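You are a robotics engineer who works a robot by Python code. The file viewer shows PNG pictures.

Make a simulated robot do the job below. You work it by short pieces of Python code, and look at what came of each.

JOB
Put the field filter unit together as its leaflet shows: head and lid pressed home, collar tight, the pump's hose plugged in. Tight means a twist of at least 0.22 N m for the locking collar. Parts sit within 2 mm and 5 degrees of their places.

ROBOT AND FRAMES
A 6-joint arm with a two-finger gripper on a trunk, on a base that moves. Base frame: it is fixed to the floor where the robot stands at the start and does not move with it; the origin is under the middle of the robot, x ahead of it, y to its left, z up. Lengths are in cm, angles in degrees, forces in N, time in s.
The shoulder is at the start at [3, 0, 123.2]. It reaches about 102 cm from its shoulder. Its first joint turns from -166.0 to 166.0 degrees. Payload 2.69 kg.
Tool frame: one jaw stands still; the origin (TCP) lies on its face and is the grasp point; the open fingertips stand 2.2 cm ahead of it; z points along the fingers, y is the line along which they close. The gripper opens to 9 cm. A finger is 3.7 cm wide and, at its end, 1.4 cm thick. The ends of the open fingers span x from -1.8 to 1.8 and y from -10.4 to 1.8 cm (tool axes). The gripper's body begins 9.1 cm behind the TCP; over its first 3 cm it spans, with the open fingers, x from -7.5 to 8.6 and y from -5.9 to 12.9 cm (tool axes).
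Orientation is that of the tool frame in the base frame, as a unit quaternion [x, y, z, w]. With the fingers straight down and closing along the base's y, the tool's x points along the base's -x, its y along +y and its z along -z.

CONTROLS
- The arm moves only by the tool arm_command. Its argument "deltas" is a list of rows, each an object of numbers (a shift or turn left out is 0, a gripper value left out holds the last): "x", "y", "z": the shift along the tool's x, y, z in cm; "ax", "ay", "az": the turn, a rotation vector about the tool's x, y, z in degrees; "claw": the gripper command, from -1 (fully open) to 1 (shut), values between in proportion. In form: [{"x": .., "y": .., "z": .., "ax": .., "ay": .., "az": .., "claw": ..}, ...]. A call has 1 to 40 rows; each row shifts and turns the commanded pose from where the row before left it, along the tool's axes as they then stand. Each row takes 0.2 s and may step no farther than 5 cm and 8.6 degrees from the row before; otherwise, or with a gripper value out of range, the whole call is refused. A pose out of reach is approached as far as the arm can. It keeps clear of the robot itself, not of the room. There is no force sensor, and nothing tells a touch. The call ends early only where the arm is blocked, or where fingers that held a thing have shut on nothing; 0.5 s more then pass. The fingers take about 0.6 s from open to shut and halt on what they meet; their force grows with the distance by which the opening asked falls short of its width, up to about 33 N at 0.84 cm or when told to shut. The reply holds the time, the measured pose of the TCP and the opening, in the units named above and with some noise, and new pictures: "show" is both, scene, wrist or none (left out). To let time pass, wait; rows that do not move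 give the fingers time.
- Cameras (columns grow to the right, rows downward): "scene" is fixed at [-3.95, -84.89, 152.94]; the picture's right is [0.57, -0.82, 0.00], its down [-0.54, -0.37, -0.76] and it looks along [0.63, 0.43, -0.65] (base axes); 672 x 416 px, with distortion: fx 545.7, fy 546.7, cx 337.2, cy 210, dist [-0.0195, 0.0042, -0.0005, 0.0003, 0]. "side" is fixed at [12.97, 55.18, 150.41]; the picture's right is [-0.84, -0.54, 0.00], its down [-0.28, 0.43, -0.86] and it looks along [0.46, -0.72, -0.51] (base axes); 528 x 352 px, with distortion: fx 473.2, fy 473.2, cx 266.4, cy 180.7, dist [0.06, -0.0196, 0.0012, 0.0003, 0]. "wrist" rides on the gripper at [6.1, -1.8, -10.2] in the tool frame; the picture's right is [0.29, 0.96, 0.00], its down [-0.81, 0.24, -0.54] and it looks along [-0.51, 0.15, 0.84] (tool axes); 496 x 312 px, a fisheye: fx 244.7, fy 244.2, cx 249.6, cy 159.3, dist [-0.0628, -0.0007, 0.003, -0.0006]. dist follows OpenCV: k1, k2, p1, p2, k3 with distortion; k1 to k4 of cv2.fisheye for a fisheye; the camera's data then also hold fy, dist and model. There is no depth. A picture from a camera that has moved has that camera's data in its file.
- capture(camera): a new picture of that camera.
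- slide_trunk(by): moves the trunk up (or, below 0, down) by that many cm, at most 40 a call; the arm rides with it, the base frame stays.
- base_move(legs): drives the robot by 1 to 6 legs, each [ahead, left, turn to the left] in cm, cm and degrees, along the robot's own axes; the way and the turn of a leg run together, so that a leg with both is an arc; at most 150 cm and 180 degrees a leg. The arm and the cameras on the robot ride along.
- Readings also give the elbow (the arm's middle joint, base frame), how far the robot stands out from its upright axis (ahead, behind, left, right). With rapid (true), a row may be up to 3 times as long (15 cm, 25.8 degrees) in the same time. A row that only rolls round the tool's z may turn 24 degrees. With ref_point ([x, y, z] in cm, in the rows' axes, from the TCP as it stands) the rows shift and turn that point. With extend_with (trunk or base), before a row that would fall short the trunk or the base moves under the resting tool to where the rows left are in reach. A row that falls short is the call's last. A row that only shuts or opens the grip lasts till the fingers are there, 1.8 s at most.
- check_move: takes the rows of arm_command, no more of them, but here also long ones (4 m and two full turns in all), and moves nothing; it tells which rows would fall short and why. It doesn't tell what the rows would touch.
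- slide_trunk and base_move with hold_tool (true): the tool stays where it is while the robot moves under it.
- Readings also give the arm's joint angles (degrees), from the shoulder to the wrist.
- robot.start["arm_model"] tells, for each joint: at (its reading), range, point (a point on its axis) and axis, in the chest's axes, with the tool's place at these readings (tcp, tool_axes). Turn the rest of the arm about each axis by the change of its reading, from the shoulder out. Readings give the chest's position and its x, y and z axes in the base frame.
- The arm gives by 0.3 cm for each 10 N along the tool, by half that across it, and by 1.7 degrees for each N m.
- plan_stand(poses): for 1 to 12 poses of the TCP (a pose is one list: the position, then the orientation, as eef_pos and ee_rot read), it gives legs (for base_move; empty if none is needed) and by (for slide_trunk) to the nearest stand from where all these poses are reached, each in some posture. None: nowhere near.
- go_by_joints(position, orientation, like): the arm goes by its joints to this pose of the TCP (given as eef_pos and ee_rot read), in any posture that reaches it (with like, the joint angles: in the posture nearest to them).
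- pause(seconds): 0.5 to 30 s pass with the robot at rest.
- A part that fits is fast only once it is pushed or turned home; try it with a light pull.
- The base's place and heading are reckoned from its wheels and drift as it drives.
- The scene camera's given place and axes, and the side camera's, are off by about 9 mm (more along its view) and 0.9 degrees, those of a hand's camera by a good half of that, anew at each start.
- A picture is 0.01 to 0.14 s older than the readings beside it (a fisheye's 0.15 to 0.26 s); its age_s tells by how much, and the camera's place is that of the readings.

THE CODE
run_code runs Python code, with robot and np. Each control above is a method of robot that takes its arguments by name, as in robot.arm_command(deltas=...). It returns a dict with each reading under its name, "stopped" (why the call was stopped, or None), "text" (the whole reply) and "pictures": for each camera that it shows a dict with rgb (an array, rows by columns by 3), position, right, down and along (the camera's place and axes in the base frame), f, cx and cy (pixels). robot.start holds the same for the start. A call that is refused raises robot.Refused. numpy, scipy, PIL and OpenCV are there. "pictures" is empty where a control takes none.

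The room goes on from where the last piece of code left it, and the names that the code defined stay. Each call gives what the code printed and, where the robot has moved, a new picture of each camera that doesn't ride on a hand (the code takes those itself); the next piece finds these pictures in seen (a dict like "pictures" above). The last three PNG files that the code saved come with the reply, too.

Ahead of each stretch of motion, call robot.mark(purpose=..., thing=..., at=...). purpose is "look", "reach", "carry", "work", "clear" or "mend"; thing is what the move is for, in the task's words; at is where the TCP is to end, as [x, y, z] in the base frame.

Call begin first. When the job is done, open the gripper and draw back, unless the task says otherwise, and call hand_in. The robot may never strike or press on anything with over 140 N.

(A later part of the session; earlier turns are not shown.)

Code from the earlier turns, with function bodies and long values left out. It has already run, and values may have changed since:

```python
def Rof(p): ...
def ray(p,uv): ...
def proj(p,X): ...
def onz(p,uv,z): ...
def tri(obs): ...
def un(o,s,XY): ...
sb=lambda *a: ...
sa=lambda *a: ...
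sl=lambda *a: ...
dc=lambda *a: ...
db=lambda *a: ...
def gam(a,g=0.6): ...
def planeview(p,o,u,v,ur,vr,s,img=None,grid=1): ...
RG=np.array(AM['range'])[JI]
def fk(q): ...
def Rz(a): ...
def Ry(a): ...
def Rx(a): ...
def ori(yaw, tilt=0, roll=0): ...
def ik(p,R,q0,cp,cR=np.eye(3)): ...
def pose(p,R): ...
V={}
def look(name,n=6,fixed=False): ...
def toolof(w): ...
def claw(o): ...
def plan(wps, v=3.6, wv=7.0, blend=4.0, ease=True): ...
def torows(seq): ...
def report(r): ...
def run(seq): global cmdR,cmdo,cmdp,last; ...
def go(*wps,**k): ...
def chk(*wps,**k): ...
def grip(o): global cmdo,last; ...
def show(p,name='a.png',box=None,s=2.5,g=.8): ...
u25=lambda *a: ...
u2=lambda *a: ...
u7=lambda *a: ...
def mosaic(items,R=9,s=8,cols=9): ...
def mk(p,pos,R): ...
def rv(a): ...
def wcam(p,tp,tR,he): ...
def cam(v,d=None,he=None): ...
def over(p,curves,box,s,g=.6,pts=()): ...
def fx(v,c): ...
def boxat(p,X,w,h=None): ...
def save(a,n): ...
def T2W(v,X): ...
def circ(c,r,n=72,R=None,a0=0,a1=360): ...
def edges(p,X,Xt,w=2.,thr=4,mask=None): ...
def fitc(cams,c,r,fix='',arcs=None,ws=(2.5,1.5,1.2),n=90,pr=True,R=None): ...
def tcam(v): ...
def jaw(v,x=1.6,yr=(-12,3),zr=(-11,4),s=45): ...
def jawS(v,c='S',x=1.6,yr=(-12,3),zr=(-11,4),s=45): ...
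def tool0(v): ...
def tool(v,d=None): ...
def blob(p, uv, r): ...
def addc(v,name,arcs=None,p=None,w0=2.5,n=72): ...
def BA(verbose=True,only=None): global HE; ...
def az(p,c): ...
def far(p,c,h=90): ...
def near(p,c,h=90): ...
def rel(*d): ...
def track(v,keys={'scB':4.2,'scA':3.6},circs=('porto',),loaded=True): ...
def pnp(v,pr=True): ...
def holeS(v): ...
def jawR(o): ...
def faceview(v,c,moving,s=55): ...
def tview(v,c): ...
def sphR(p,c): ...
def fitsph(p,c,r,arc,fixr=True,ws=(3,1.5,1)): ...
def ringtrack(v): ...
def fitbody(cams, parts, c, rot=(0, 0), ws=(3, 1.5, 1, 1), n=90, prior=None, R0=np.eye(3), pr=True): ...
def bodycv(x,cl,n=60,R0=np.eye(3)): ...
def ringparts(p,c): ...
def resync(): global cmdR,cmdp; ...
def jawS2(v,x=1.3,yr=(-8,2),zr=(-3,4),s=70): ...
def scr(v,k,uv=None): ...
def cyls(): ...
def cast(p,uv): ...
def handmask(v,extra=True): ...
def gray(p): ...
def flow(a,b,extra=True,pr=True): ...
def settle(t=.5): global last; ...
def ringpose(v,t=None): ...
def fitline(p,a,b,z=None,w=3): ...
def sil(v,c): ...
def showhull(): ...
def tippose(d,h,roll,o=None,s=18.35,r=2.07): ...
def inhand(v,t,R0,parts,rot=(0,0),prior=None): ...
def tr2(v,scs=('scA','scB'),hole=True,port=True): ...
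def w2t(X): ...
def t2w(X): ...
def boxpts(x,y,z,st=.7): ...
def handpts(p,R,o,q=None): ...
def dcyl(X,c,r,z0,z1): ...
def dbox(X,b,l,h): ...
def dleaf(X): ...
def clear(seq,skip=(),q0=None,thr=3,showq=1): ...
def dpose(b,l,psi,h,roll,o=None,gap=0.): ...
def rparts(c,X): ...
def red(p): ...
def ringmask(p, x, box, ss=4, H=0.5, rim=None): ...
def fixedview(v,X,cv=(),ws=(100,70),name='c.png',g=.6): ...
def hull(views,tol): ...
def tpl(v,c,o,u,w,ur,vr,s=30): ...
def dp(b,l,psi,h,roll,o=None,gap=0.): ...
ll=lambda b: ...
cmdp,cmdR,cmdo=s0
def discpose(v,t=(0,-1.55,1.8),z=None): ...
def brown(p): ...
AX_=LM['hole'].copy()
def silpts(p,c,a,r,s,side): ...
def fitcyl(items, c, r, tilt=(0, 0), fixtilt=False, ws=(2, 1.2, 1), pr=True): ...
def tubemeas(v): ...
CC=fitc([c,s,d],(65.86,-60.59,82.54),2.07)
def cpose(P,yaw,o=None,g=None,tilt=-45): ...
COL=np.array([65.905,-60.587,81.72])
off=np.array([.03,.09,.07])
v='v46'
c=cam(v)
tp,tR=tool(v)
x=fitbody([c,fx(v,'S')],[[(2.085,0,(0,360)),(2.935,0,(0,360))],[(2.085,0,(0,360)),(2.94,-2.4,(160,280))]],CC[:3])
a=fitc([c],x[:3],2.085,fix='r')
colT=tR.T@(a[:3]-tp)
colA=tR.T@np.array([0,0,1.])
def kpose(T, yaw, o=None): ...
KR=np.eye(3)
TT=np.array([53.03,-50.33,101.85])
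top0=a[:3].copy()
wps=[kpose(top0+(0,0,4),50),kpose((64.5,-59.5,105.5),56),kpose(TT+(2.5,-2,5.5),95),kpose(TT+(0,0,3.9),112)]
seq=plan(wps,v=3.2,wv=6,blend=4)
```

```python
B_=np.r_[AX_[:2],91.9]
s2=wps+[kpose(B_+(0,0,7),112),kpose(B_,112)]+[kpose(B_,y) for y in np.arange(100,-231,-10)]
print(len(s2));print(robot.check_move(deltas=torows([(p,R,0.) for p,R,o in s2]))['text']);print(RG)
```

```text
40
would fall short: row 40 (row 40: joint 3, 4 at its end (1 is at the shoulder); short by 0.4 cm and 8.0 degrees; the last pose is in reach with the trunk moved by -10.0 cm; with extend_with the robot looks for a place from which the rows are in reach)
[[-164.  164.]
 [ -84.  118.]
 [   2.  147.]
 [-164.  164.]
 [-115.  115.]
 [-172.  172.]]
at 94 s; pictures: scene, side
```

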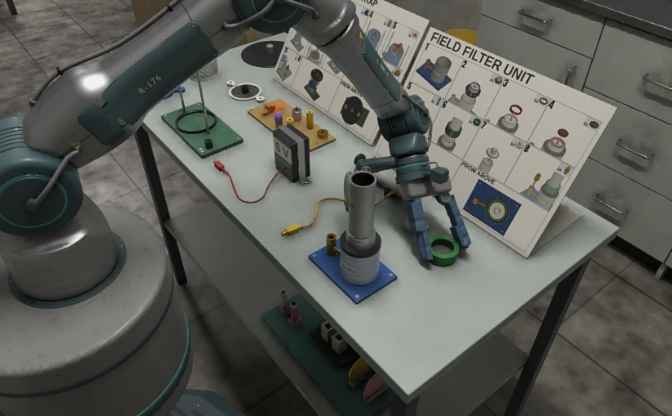

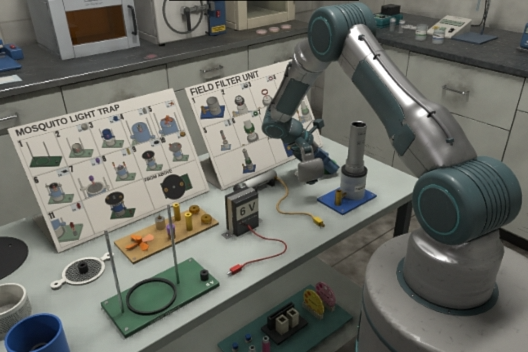

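```python
Y0=108
wps=[kpose(top0+(0,0,4),50),kpose((64.5,-59.5,105.5),56),kpose(TT+(2.5,-2,5.5),93),kpose(TT+(0,-.1,3.6),Y0)]
robot.mark(purpose='carry',thing='locking collar',at=list(map(float,kpose(B_,Y0)[0])))
seq=plan(wps,v=3.0,wv=6,blend=4)
run([(rel(0,0,.4),cmdR,0.)]+seq);settle();look('v47',8,fixed=True);show(V['v47'],'a.png');fixedview('v47',TT+(0,0,1),ws=(90,60))
```

```text
t 98.5 cmd [ 50.33 -51.3  105.91] eef-cmd [ 0.01  0.18 -0.05] cam-cmd [-0.    0.15  0.06] rot [ 0.12  0.1  -0.15] [ 0.14  0.13 -0.22] open 5.81 q [36.3, -1.1, 0.0, 140.6, -86.4, 24.8, -66.6] chest [17.54, -17.28, 108.14]  
t 99.0 cmd [ 50.33 -51.3  105.91] eef-cmd [-0.06  0.31  0.16] cam-cmd [-0.01  0.23  0.17] rot [ 0.12  0.1  -0.15] [ 0.14  0.17 -0.26] open 5.81 q [36.1, -1.2, 0.0, 140.7, -86.0, 24.9, -66.8] chest [17.53, -17.28, 108.14]
at 99 s; pictures: scene, side, a.png, c.png
```

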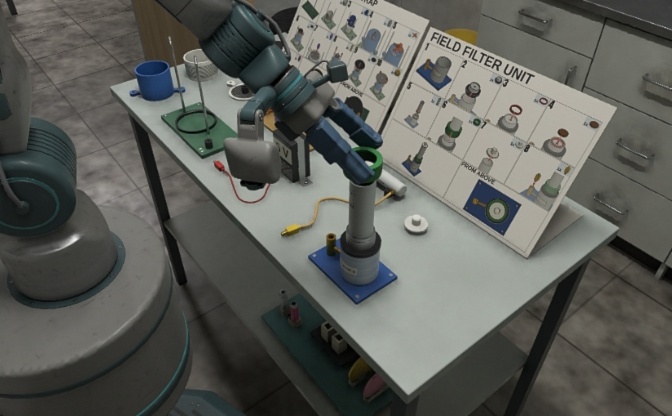

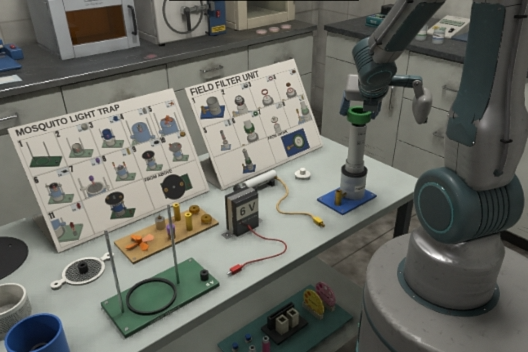

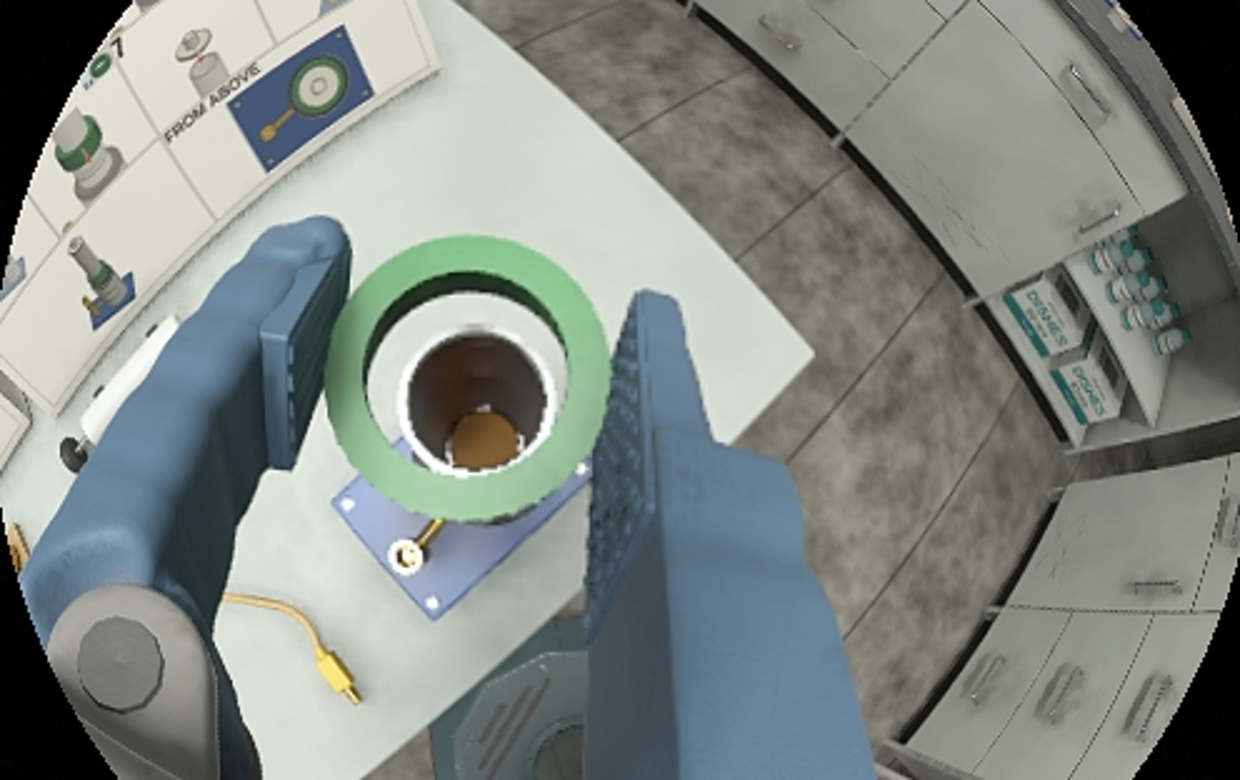

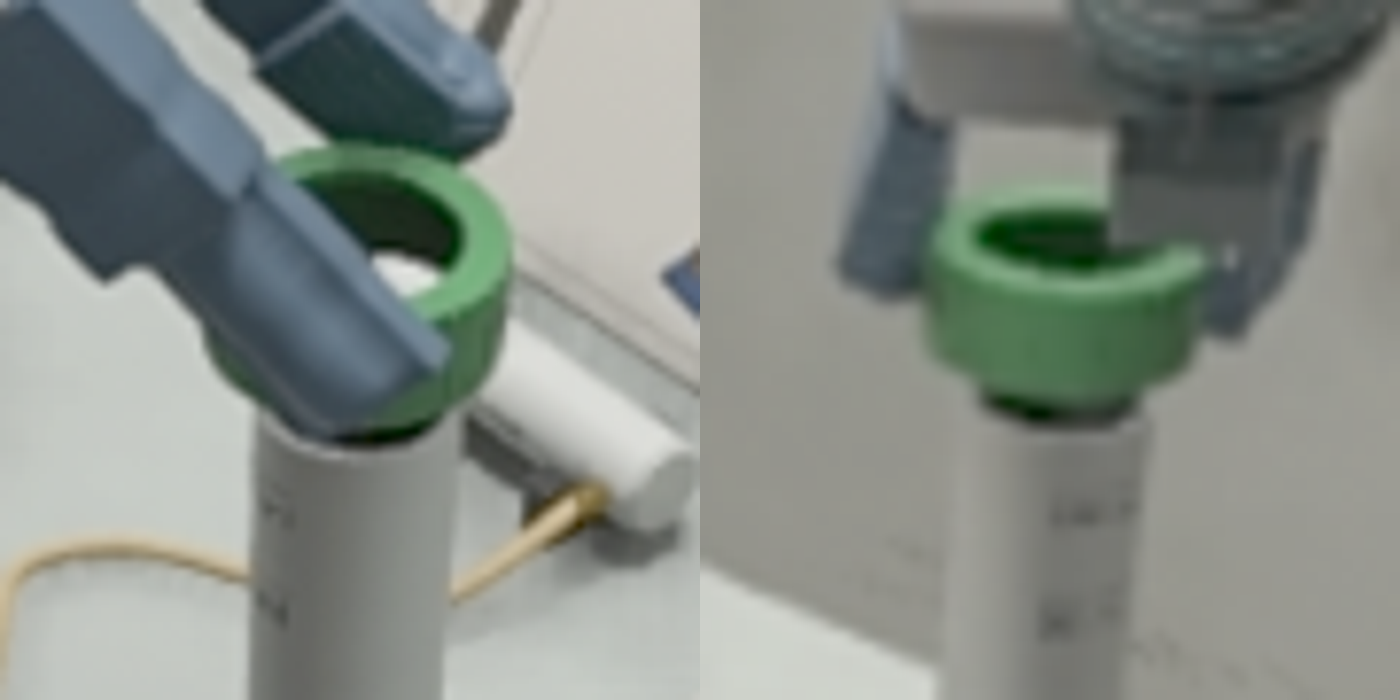

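```python
def colmeas(v,scs=('scA','scD'),name='a.png',arcs=None):
    tp,tR=tr2(v,scs=scs,hole=False);c=cam(v)
    a=fitc([c],tp+tR@colT,2.085,fix='z',pr=False);b=fitc([c],tp+tR@colT,2.935,fix='z',pr=False)
    t=fitc([c],TT,1.72,fix='z',ws=(3,1.5,1.2),pr=False,arcs=arcs)
    print('collar',a.round(2),b.round(2),'kin',(tp+tR@colT).round(2),'tube',t.round(2),'tube-collar',(t[:3]-a[:3]).round(3))
    save(over(c,[circ(a[:3],a[3]),circ(b[:3],b[3]),circ(t[:3],t[3]),circ(t[:3],2.0)],(120,85,255,220),7,g=.9),name)
    return a,t
a,t=colmeas('v47')
```

```text
v47 tool [ 50.35 -51.05 106.06] -cmd [0.02 0.25 0.15] [ 0.1   0.12 -0.22] d [ 0.05 -0.02 -0.02 -0.03 -0.02 -0.01] maxres 0.9
collar [ 53.07 -50.22 105.59   2.06] [ 53.05 -50.19 105.59   2.93] kin [ 53.05 -50.19 105.59] tube [ 53.01 -50.37 101.85   1.82] tube-collar [-0.059 -0.144 -3.745]
at 99 s; pictures: a.png
```

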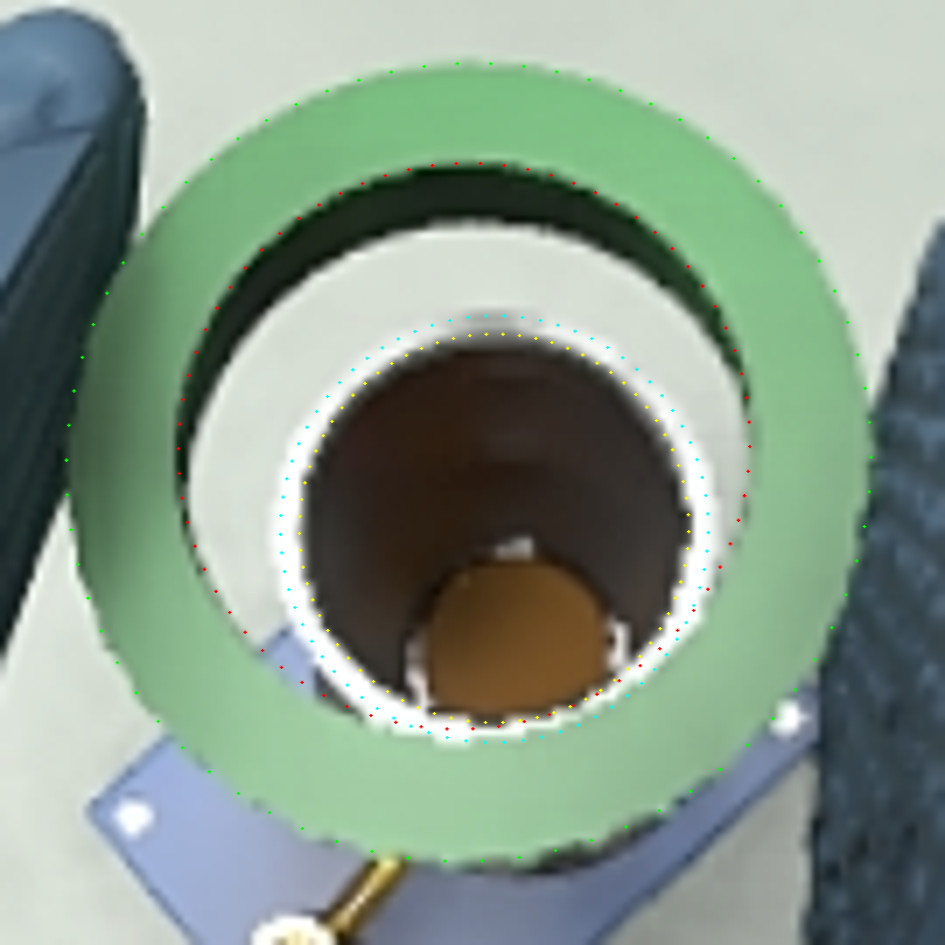

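```python
c=cam('v47');print(fitc([c],a[:3]-(0,0,2.4),2.55,fix='xyz',arcs=[(220,360)],ws=(5,2,1)))
go((rel(-.05,-.14,-1.0),),(rel(-.05,-.14,-2.9),),v=.9,blend=.2)
settle(.7);look('v48',8,fixed=True);a,t=colmeas('v48')
```

```text
fit [ 53.069 -50.224 103.195   2.505] mad 0.12 n [32]
[ 53.069 -50.224 103.195   2.505]
t 100.4 cmd [ 50.28 -51.44 103.01] eef-cmd [-0.02  0.17  0.1 ] cam-cmd [0.02 0.14 0.22] rot [ 0.12  0.1  -0.15] [ 0.17  0.11 -0.22] open 5.81 q [36.5, 2.8, 0.0, 142.4, -99.0, 24.9, -52.8] chest [17.55, -17.29, 108.14]  
t 101.1 cmd [ 50.28 -51.44 103.01] eef-cmd [0.02 0.26 0.17] cam-cmd [-0.11  0.22  0.13] rot [ 0.12  0.1  -0.15] [ 0.14  0.14 -0.32] open 5.81 q [36.4, 2.8, 0.0, 142.5, -99.1, 25.0, -52.7] chest [17.55, -17.29, 108.14]  
v48 tool [ 50.34 -51.21 103.11] -cmd [0.07 0.23 0.1 ] [ 0.11  0.11 -0.23] d [ 0.11 -0.01 -0.05 -0.02 -0.01  0.  ] maxres 1.1
collar [ 53.04 -50.35 102.65   2.09] [ 53.04 -50.35 102.65   2.93] kin [ 53.05 -50.35 102.65] tube [ 53.03 -50.35 101.85   1.82] tube-collar [-0.008  0.002 -0.797]
at 101 s; pictures: scene, side, a.png
```

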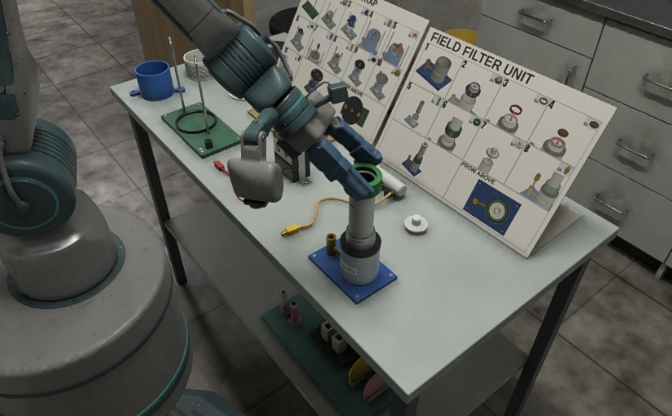

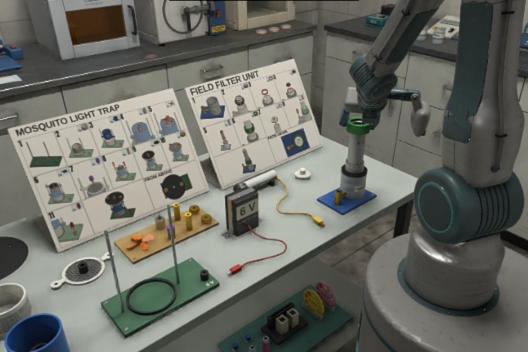

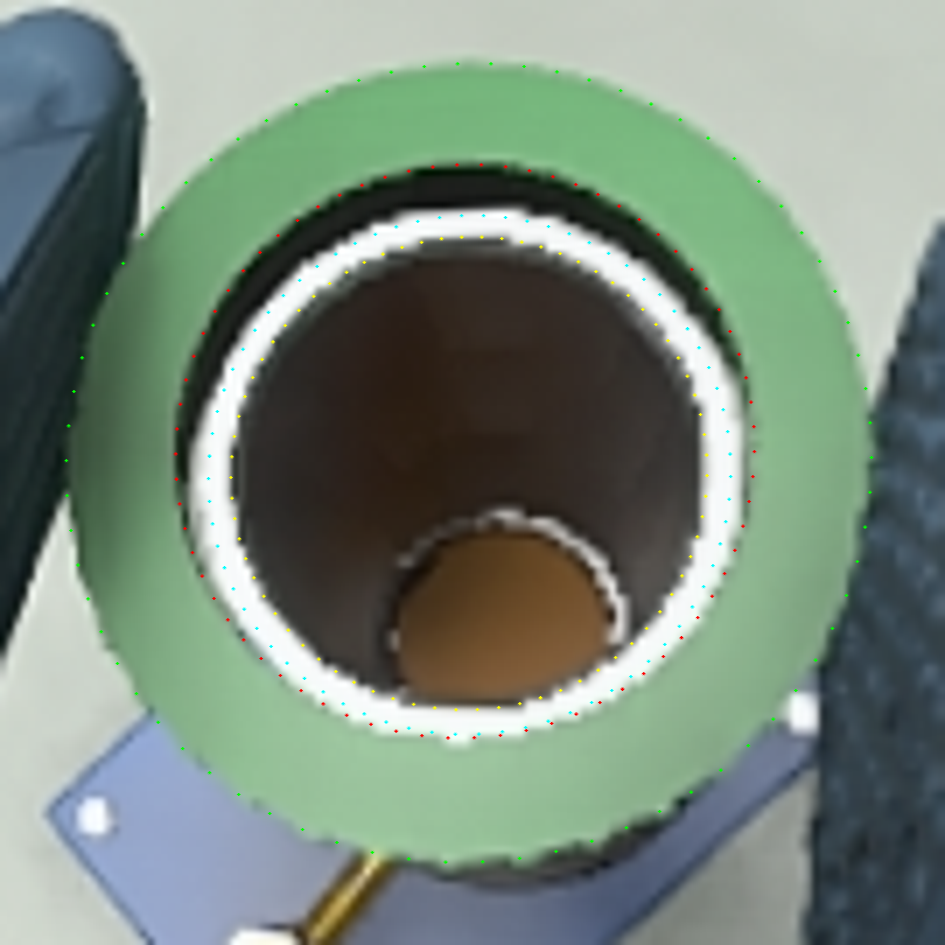

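```python
go((rel(0,0,-1.8),),v=.45)
settle(.5);look('v49',8,fixed=True);a,t=colmeas('v49');fixedview('v49',AX_+(0,0,6))
```

```text
t 102.5 cmd [ 50.28 -51.44 101.21] eef-cmd [-0.24  0.21  0.08] cam-cmd [-0.08 -0.01  0.16] rot [ 0.12  0.1  -0.15] [ 0.1   0.05 -0.31] open 5.81 q [36.8, 5.3, 0.0, 143.7, -107.0, 25.6, -44.2] chest [17.56, -17.3, 108.14]  
t 103.0 cmd [ 50.28 -51.44 101.21] eef-cmd [-0.23  0.21  0.09] cam-cmd [-0.08 -0.01  0.18] rot [ 0.12  0.1  -0.15] [ 0.1   0.07 -0.33] open 5.81 q [36.8, 5.3, 0.0, 143.6, -106.9, 25.6, -44.4] chest [17.56, -17.3, 108.14]  
v49 tool [ 50.13 -51.25 101.32] -cmd [-0.15  0.19  0.11] [ 0.13  0.11 -0.23] d [ 0.    0.09 -0.03  0.02  0.02  0.01] maxres 0.9
collar [ 52.9  -50.47 100.85   2.08] [ 52.83 -50.39 100.85   2.93] kin [ 52.83 -50.39 100.85] tube [ 52.9  -50.4  101.85   1.83] tube-collar [-0.006  0.072  0.995]
at 103 s; pictures: scene, side, a.png, c.png
```

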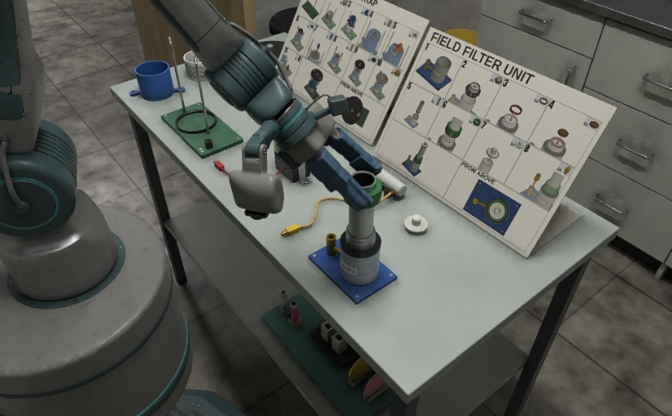

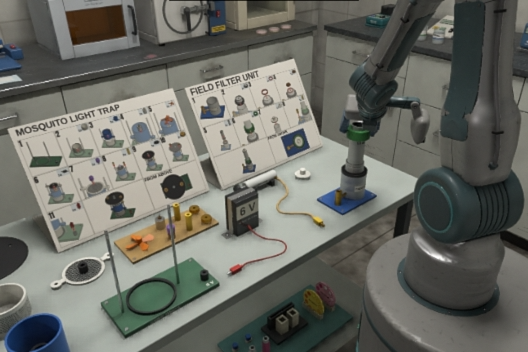

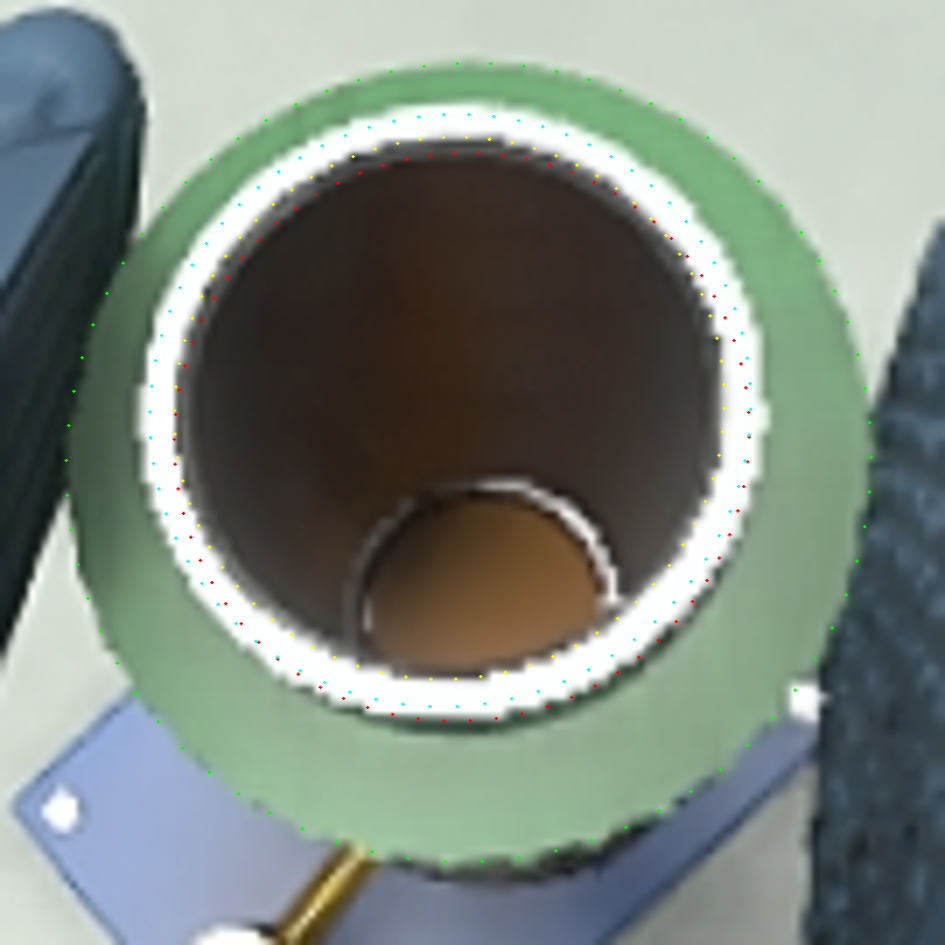

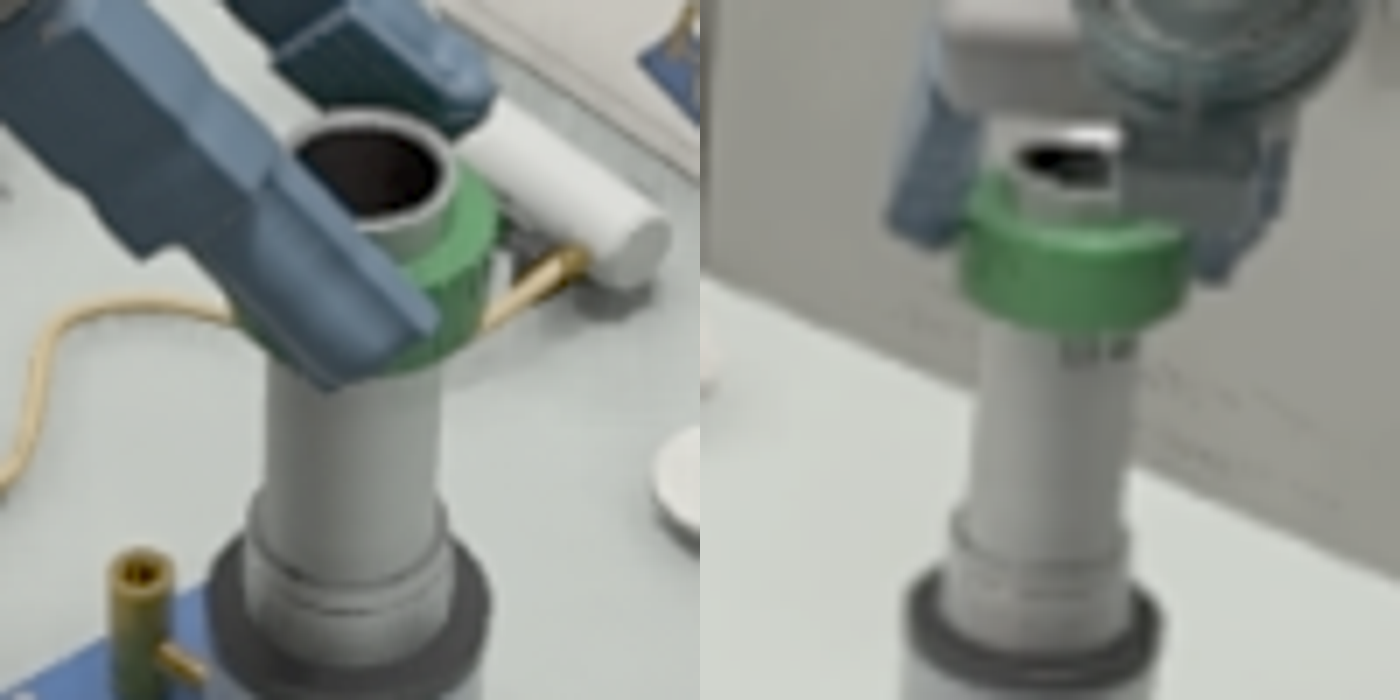

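```python
go((rel(.14,-.02,-.8),),(rel(.14,-.05,-6.4),),v=.9,blend=.3)
settle(.5);look('v50',8,fixed=True);show(V['v50'],'a.png');fixedview('v50',AX_+(0,0,4),ws=(80,60))
tp,tR=tool('v50');print(tp+tR@colT)
```

```text
t 105.1 cmd [ 50.42 -51.49  94.81] eef-cmd [-0.01  0.17 -0.1 ] cam-cmd [-0.08  0.06  0.01] rot [ 0.03  0.16 -0.19] [ 0.13  0.11 -0.22] open 5.81 q [36.7, 16.2, 0.0, 145.5, -127.8, 31.6, -20.6] chest [17.59, -17.32, 108.14]  
t 105.6 cmd [ 50.42 -51.49  94.81] eef-cmd [ 0.    0.18 -0.1 ] cam-cmd [-0.07  0.07  0.02] rot [ 0.12  0.1  -0.15] [ 0.13  0.09 -0.24] open 5.81 q [36.6, 16.2, 0.0, 145.5, -127.7, 31.6, -20.6] chest [17.58, -17.32, 108.14]  
[ 53.101 -50.545  94.322]
at 106 s; pictures: scene, side, a.png, c.png
```

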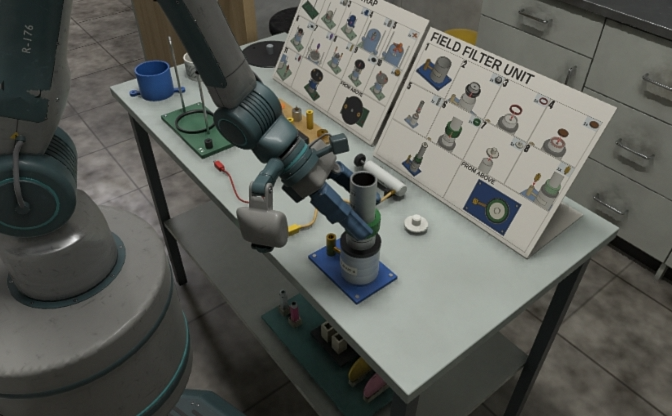

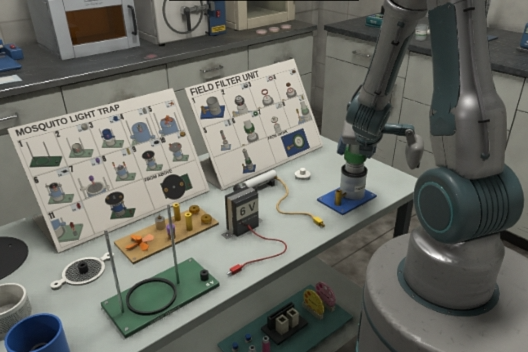

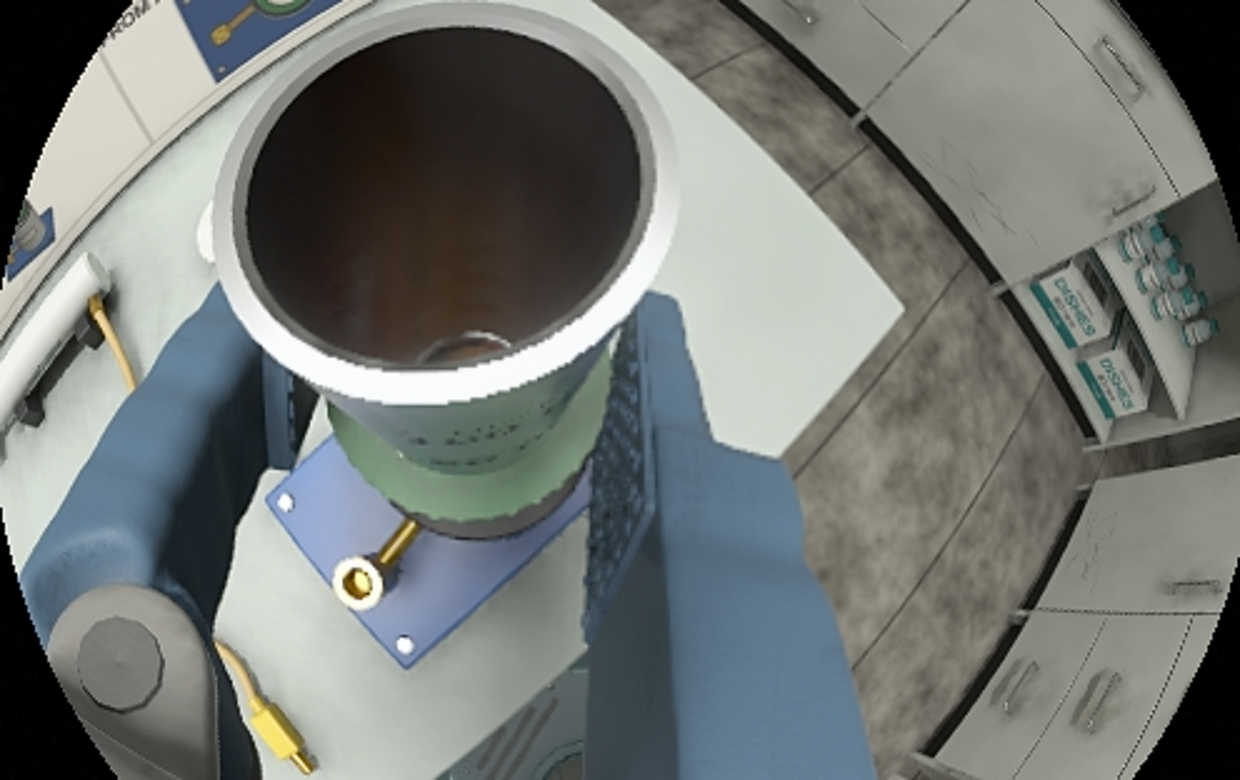

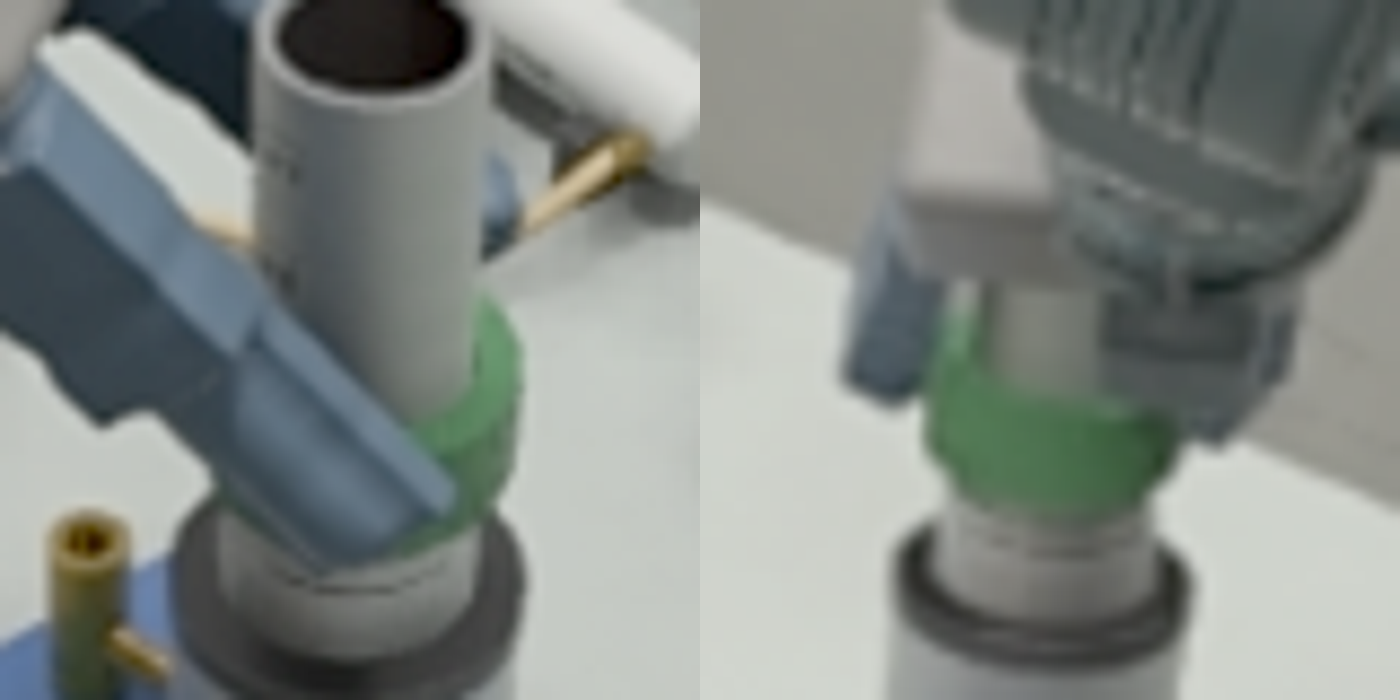

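```python
def colmeas2(v,scs=('scA','scD'),port=True):
    tp,tR=tr2(v,scs=scs,hole=False,port=port);c=cam(v);k=tp+tR@colT
    t=fitc([c],TT,1.72,fix='r',ws=(6,3,1.5,1.2),pr=False);t2=fitc([c],t[:3],2.05,fix='z',ws=(3,1.5,1.2),pr=False)
    print('collar kin',k.round(2),'tube',t.round(2),t2.round(2))
    return k,t,c
k,t,c=colmeas2('v50')
s,d=fx('v50','S'),fx('v50','D');fitc([s],TT,1.72,fix='z');fitc([fx('v43','S')],TT,1.72,fix='z')
save(over(c,[circ(k,2.935),circ(t[:3],t[3]),circ(t[:3],2.05),circ(AX_-(0,0,1.53),3.5)],(70,0,290,280),4,g=.9),'a.png')
```

```text
v50 tool [ 50.42 -51.31  94.76] -cmd [-0.    0.18 -0.05] [ 0.12  0.11 -0.22] d [ 0.03  0.05 -0.01 -0.01  0.01 -0.02] maxres 1.1
collar kin [ 53.12 -50.45  94.3 ] tube [ 52.97 -50.36 101.8    1.72] [ 53.05 -50.43 101.8    2.04]
fit [ 53.058 -50.525 101.85    1.723] mad 0.16 n [90]
fit [ 52.969 -50.453 101.85    1.706] mad 0.08 n [90]
at 106 s; pictures: a.png
```

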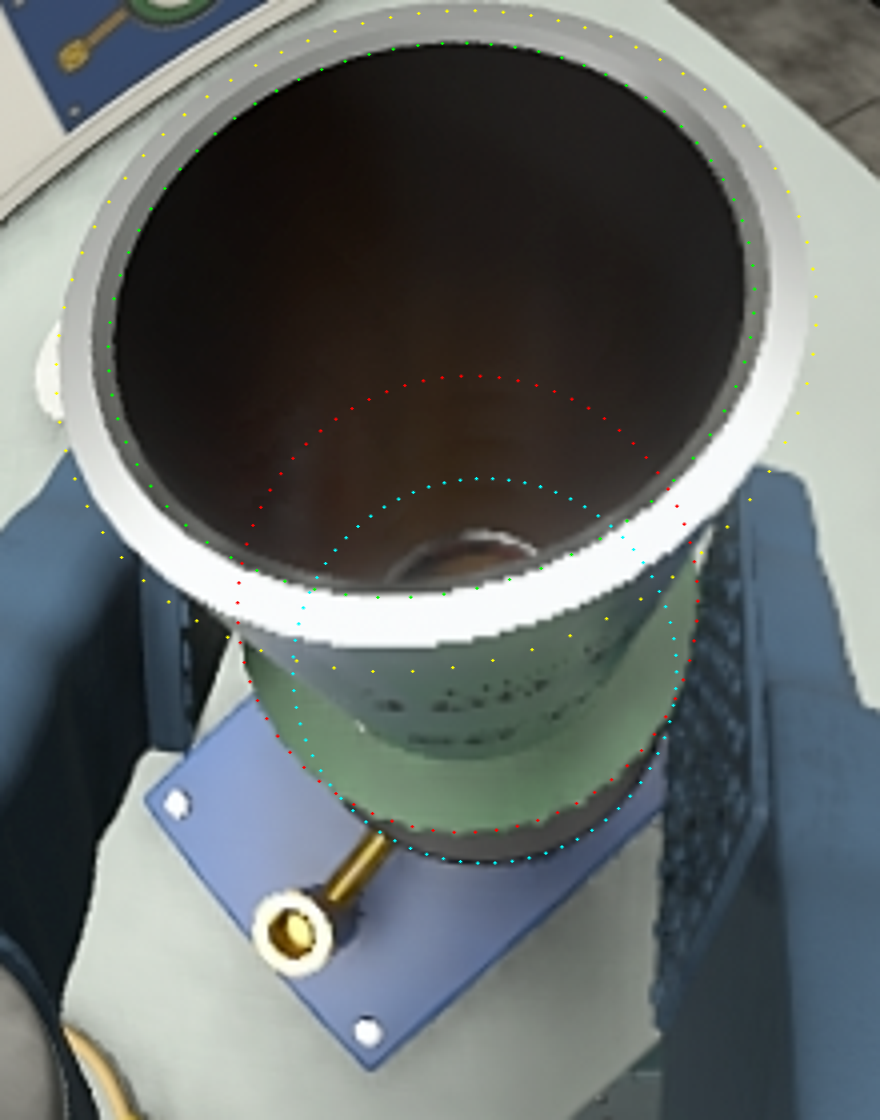

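```python
go((rel(-.05,-.02,-.4),),(rel(-.05,-.02,-1.7),),v=.45,blend=.1)
settle(.5);look('v51',8,fixed=True);show(V['v51'],'a.png');fixedview('v51',AX_+(0,0,2),ws=(70,50))
tp,tR=tr2('v51',scs=('scA','scD'),hole=False);print(tp+tR@colT)
```

```text
t 107.3 cmd [ 50.37 -51.51  93.11] eef-cmd [-0.04  0.15  0.04] cam-cmd [0.01 0.15 0.16] rot [ 0.07  0.14 -0.27] [ 0.12  0.21 -0.28] open 5.81 q [36.6, 19.2, 0.0, 145.7, -131.5, 33.6, -16.2] chest [17.57, -17.31, 108.14]  
t 107.8 cmd [ 50.37 -51.51  93.11] eef-cmd [-0.03  0.16  0.  ] cam-cmd [0.02 0.16 0.12] rot [ 0.03  0.16 -0.19] [ 0.1   0.22 -0.28] open 5.81 q [36.6, 19.3, 0.0, 145.7, -131.5, 33.7, -16.1] chest [17.57, -17.32, 108.14]  
v51 tool [ 50.42 -51.3   93.15] -cmd [0.05 0.21 0.04] [ 0.07  0.2  -0.23] d [ 0.05  0.05 -0.02  0.    0.    0.  ] maxres 0.9
[ 53.12  -50.443  92.685]
at 108 s; pictures: scene, side, a.png, c.png
```

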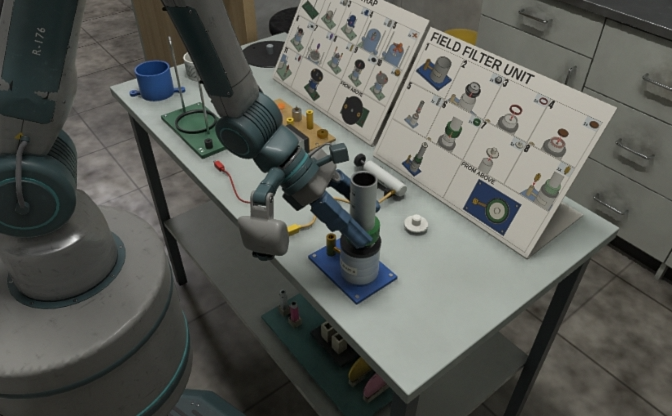

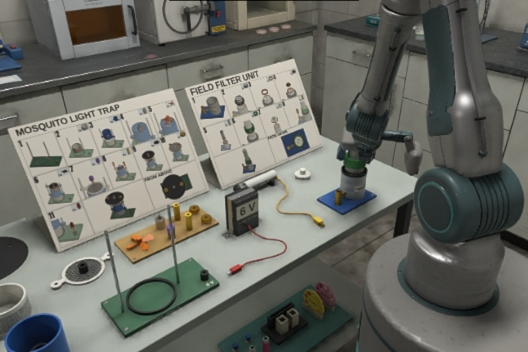

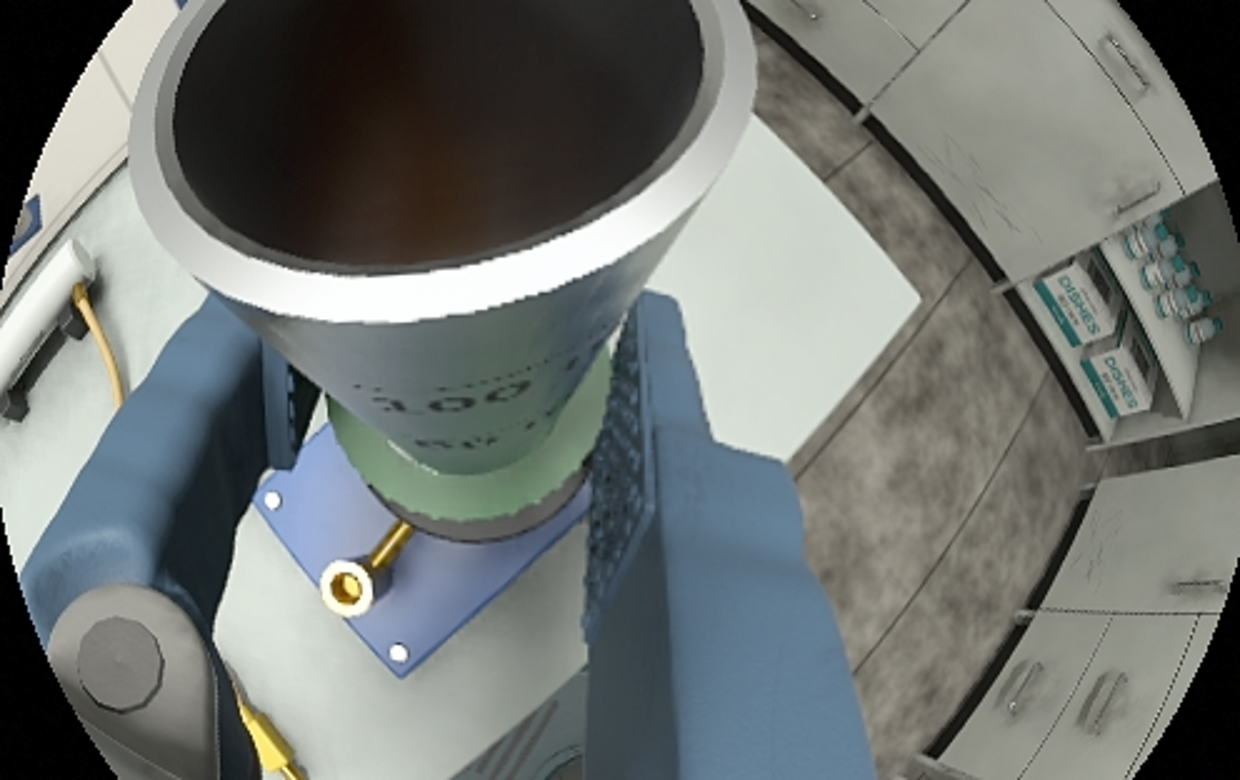

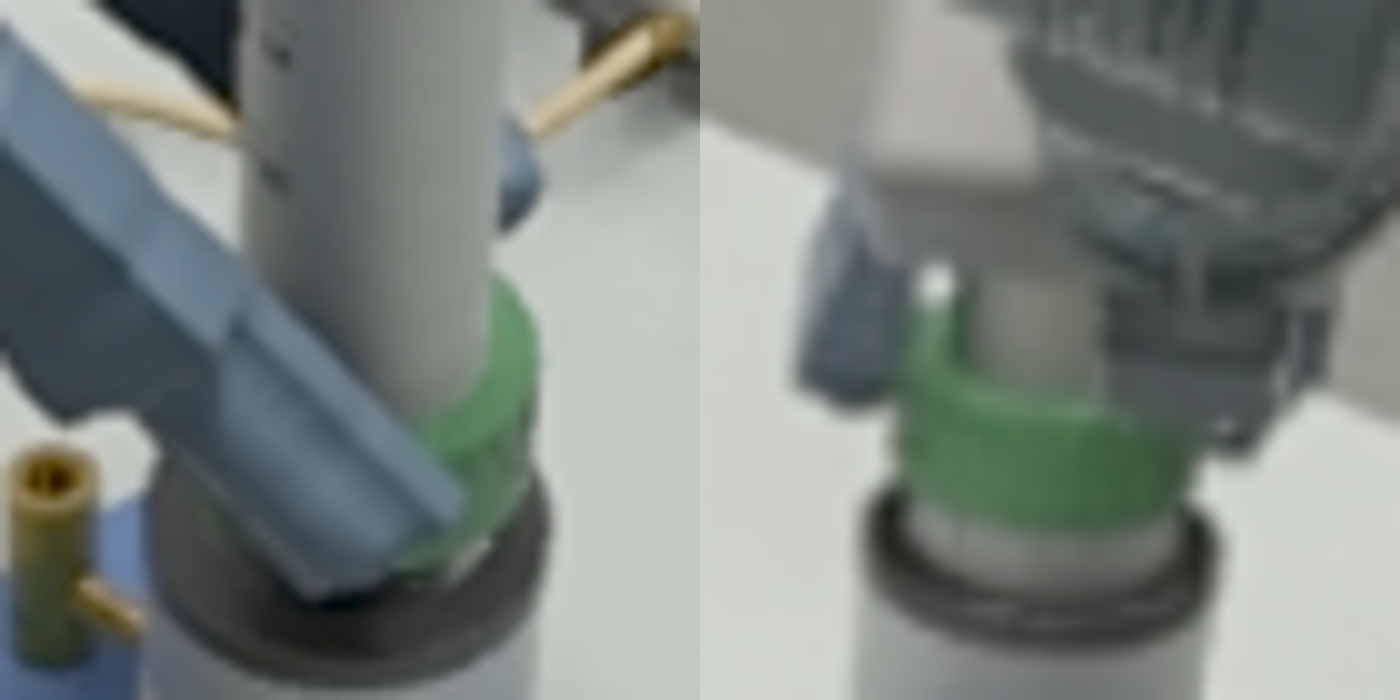

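```python
def cstep(v,scs=('scA','scD'),port=True):
    look(v,6,fixed=True);tp,tR=tr2(v,scs=scs,hole=False,port=port);k=tp+tR@colT;print('   collar',k.round(3),'cmd',(cmdp+cmdR@colT).round(3));return k
go((rel(0,0,-.7),),v=.35);settle();cstep('v52');fixedview('v52',AX_+(0,0,8),ws=(150,100))
```

```text
t 108.8 cmd [ 50.37 -51.51  92.41] eef-cmd [-0.12  0.13  0.4 ] cam-cmd [-0.15  0.15  0.43] rot [-0.05  0.02  0.13] [0.05 0.05 0.07] open 5.81 q [37.0, 20.0, 0.0, 145.8, -133.5, 34.2, -14.5] chest [17.51, -17.23, 108.16]  
t 109.3 cmd [ 50.37 -51.51  92.41] eef-cmd [-0.12  0.13  0.4 ] cam-cmd [-0.15  0.15  0.44] rot [-0.05  0.02  0.13] [0.04 0.04 0.07] open 5.81 q [37.0, 19.9, 0.0, 145.8, -133.5, 34.2, -14.5] chest [17.51, -17.23, 108.15]  
v52 tool [ 50.36 -51.32  92.84] -cmd [-0.01  0.19  0.43] [0.02 0.01 0.11] d [ 0.12  0.05  0.01  0.02 -0.01  0.  ] maxres 1.3
   collar [ 53.057 -50.448  92.378] cmd [ 53.07 -50.64  91.95]
at 109 s; pictures: scene, side, c.png
```

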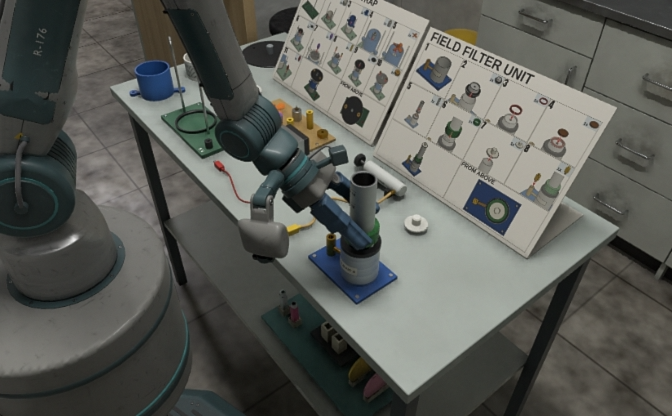

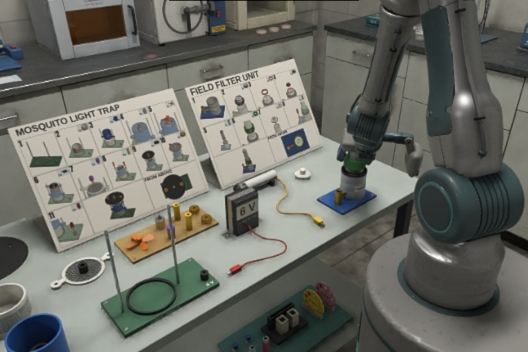

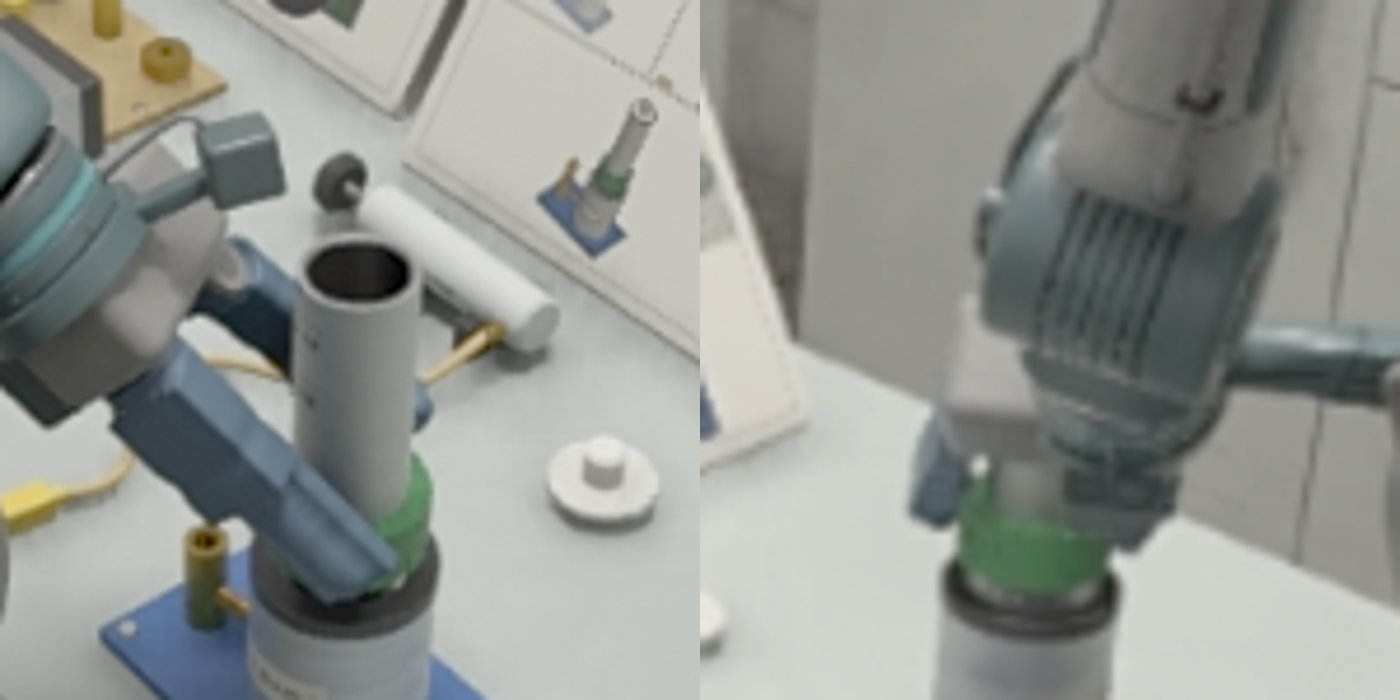

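```python
yawc=Y0
def orbit(y1,C1,step=7.):
    global yawc
    C0=cmdp+cmdR@colT;T=abs(y1-yawc)/step
    if T>1.5: n=int(np.ceil(T+1.2));wt=np.ones(n);wt[0]=.5;wt[-1]=.4
    else: n=int(np.ceil(T));wt=np.ones(n)
    s=np.cumsum(wt)/wt.sum()
    seq=[kpose(C0+(np.array(C1)-C0)*t,yawc+(y1-yawc)*t,cmdo) for t in s];yawc=y1
    return seq
robot.mark(purpose='work',thing='locking collar',at=list(map(float,kpose((53.06,-50.6,91.9),-160)[0])))
run(orbit(18,(53.06,-50.60,91.98)));settle();look('v53',6,fixed=True);show(V['v53'],'a.png');tp,tR=tool('v53');print(tp+tR@colT);fixedview('v53',AX_+(0,0,2),ws=(70,50))
```

```text
t 112.8 cmd [ 52.19 -47.9   92.44] eef-cmd [-0.08  0.07  0.27] cam-cmd [0.08 0.26 0.35] rot [-0.06  0.12 -0.05] [-0.03 -0.07 -0.15] open 5.81 q [28.3, 38.7, 0.0, 104.7, -31.9, 74.0, -26.4] chest [17.56, -17.45, 108.23]  
t 113.3 cmd [ 52.19 -47.9   92.44] eef-cmd [-0.07  0.07  0.27] cam-cmd [0.09 0.26 0.35] rot [-0.06  0.12 -0.05] [-0.05 -0.02 -0.23] open 5.81 q [28.3, 38.7, 0.0, 104.7, -31.9, 74.1, -26.3] chest [17.55, -17.45, 108.23]  
[ 53.06  -50.495  92.188]
at 113 s; pictures: scene, side, a.png, c.png
```

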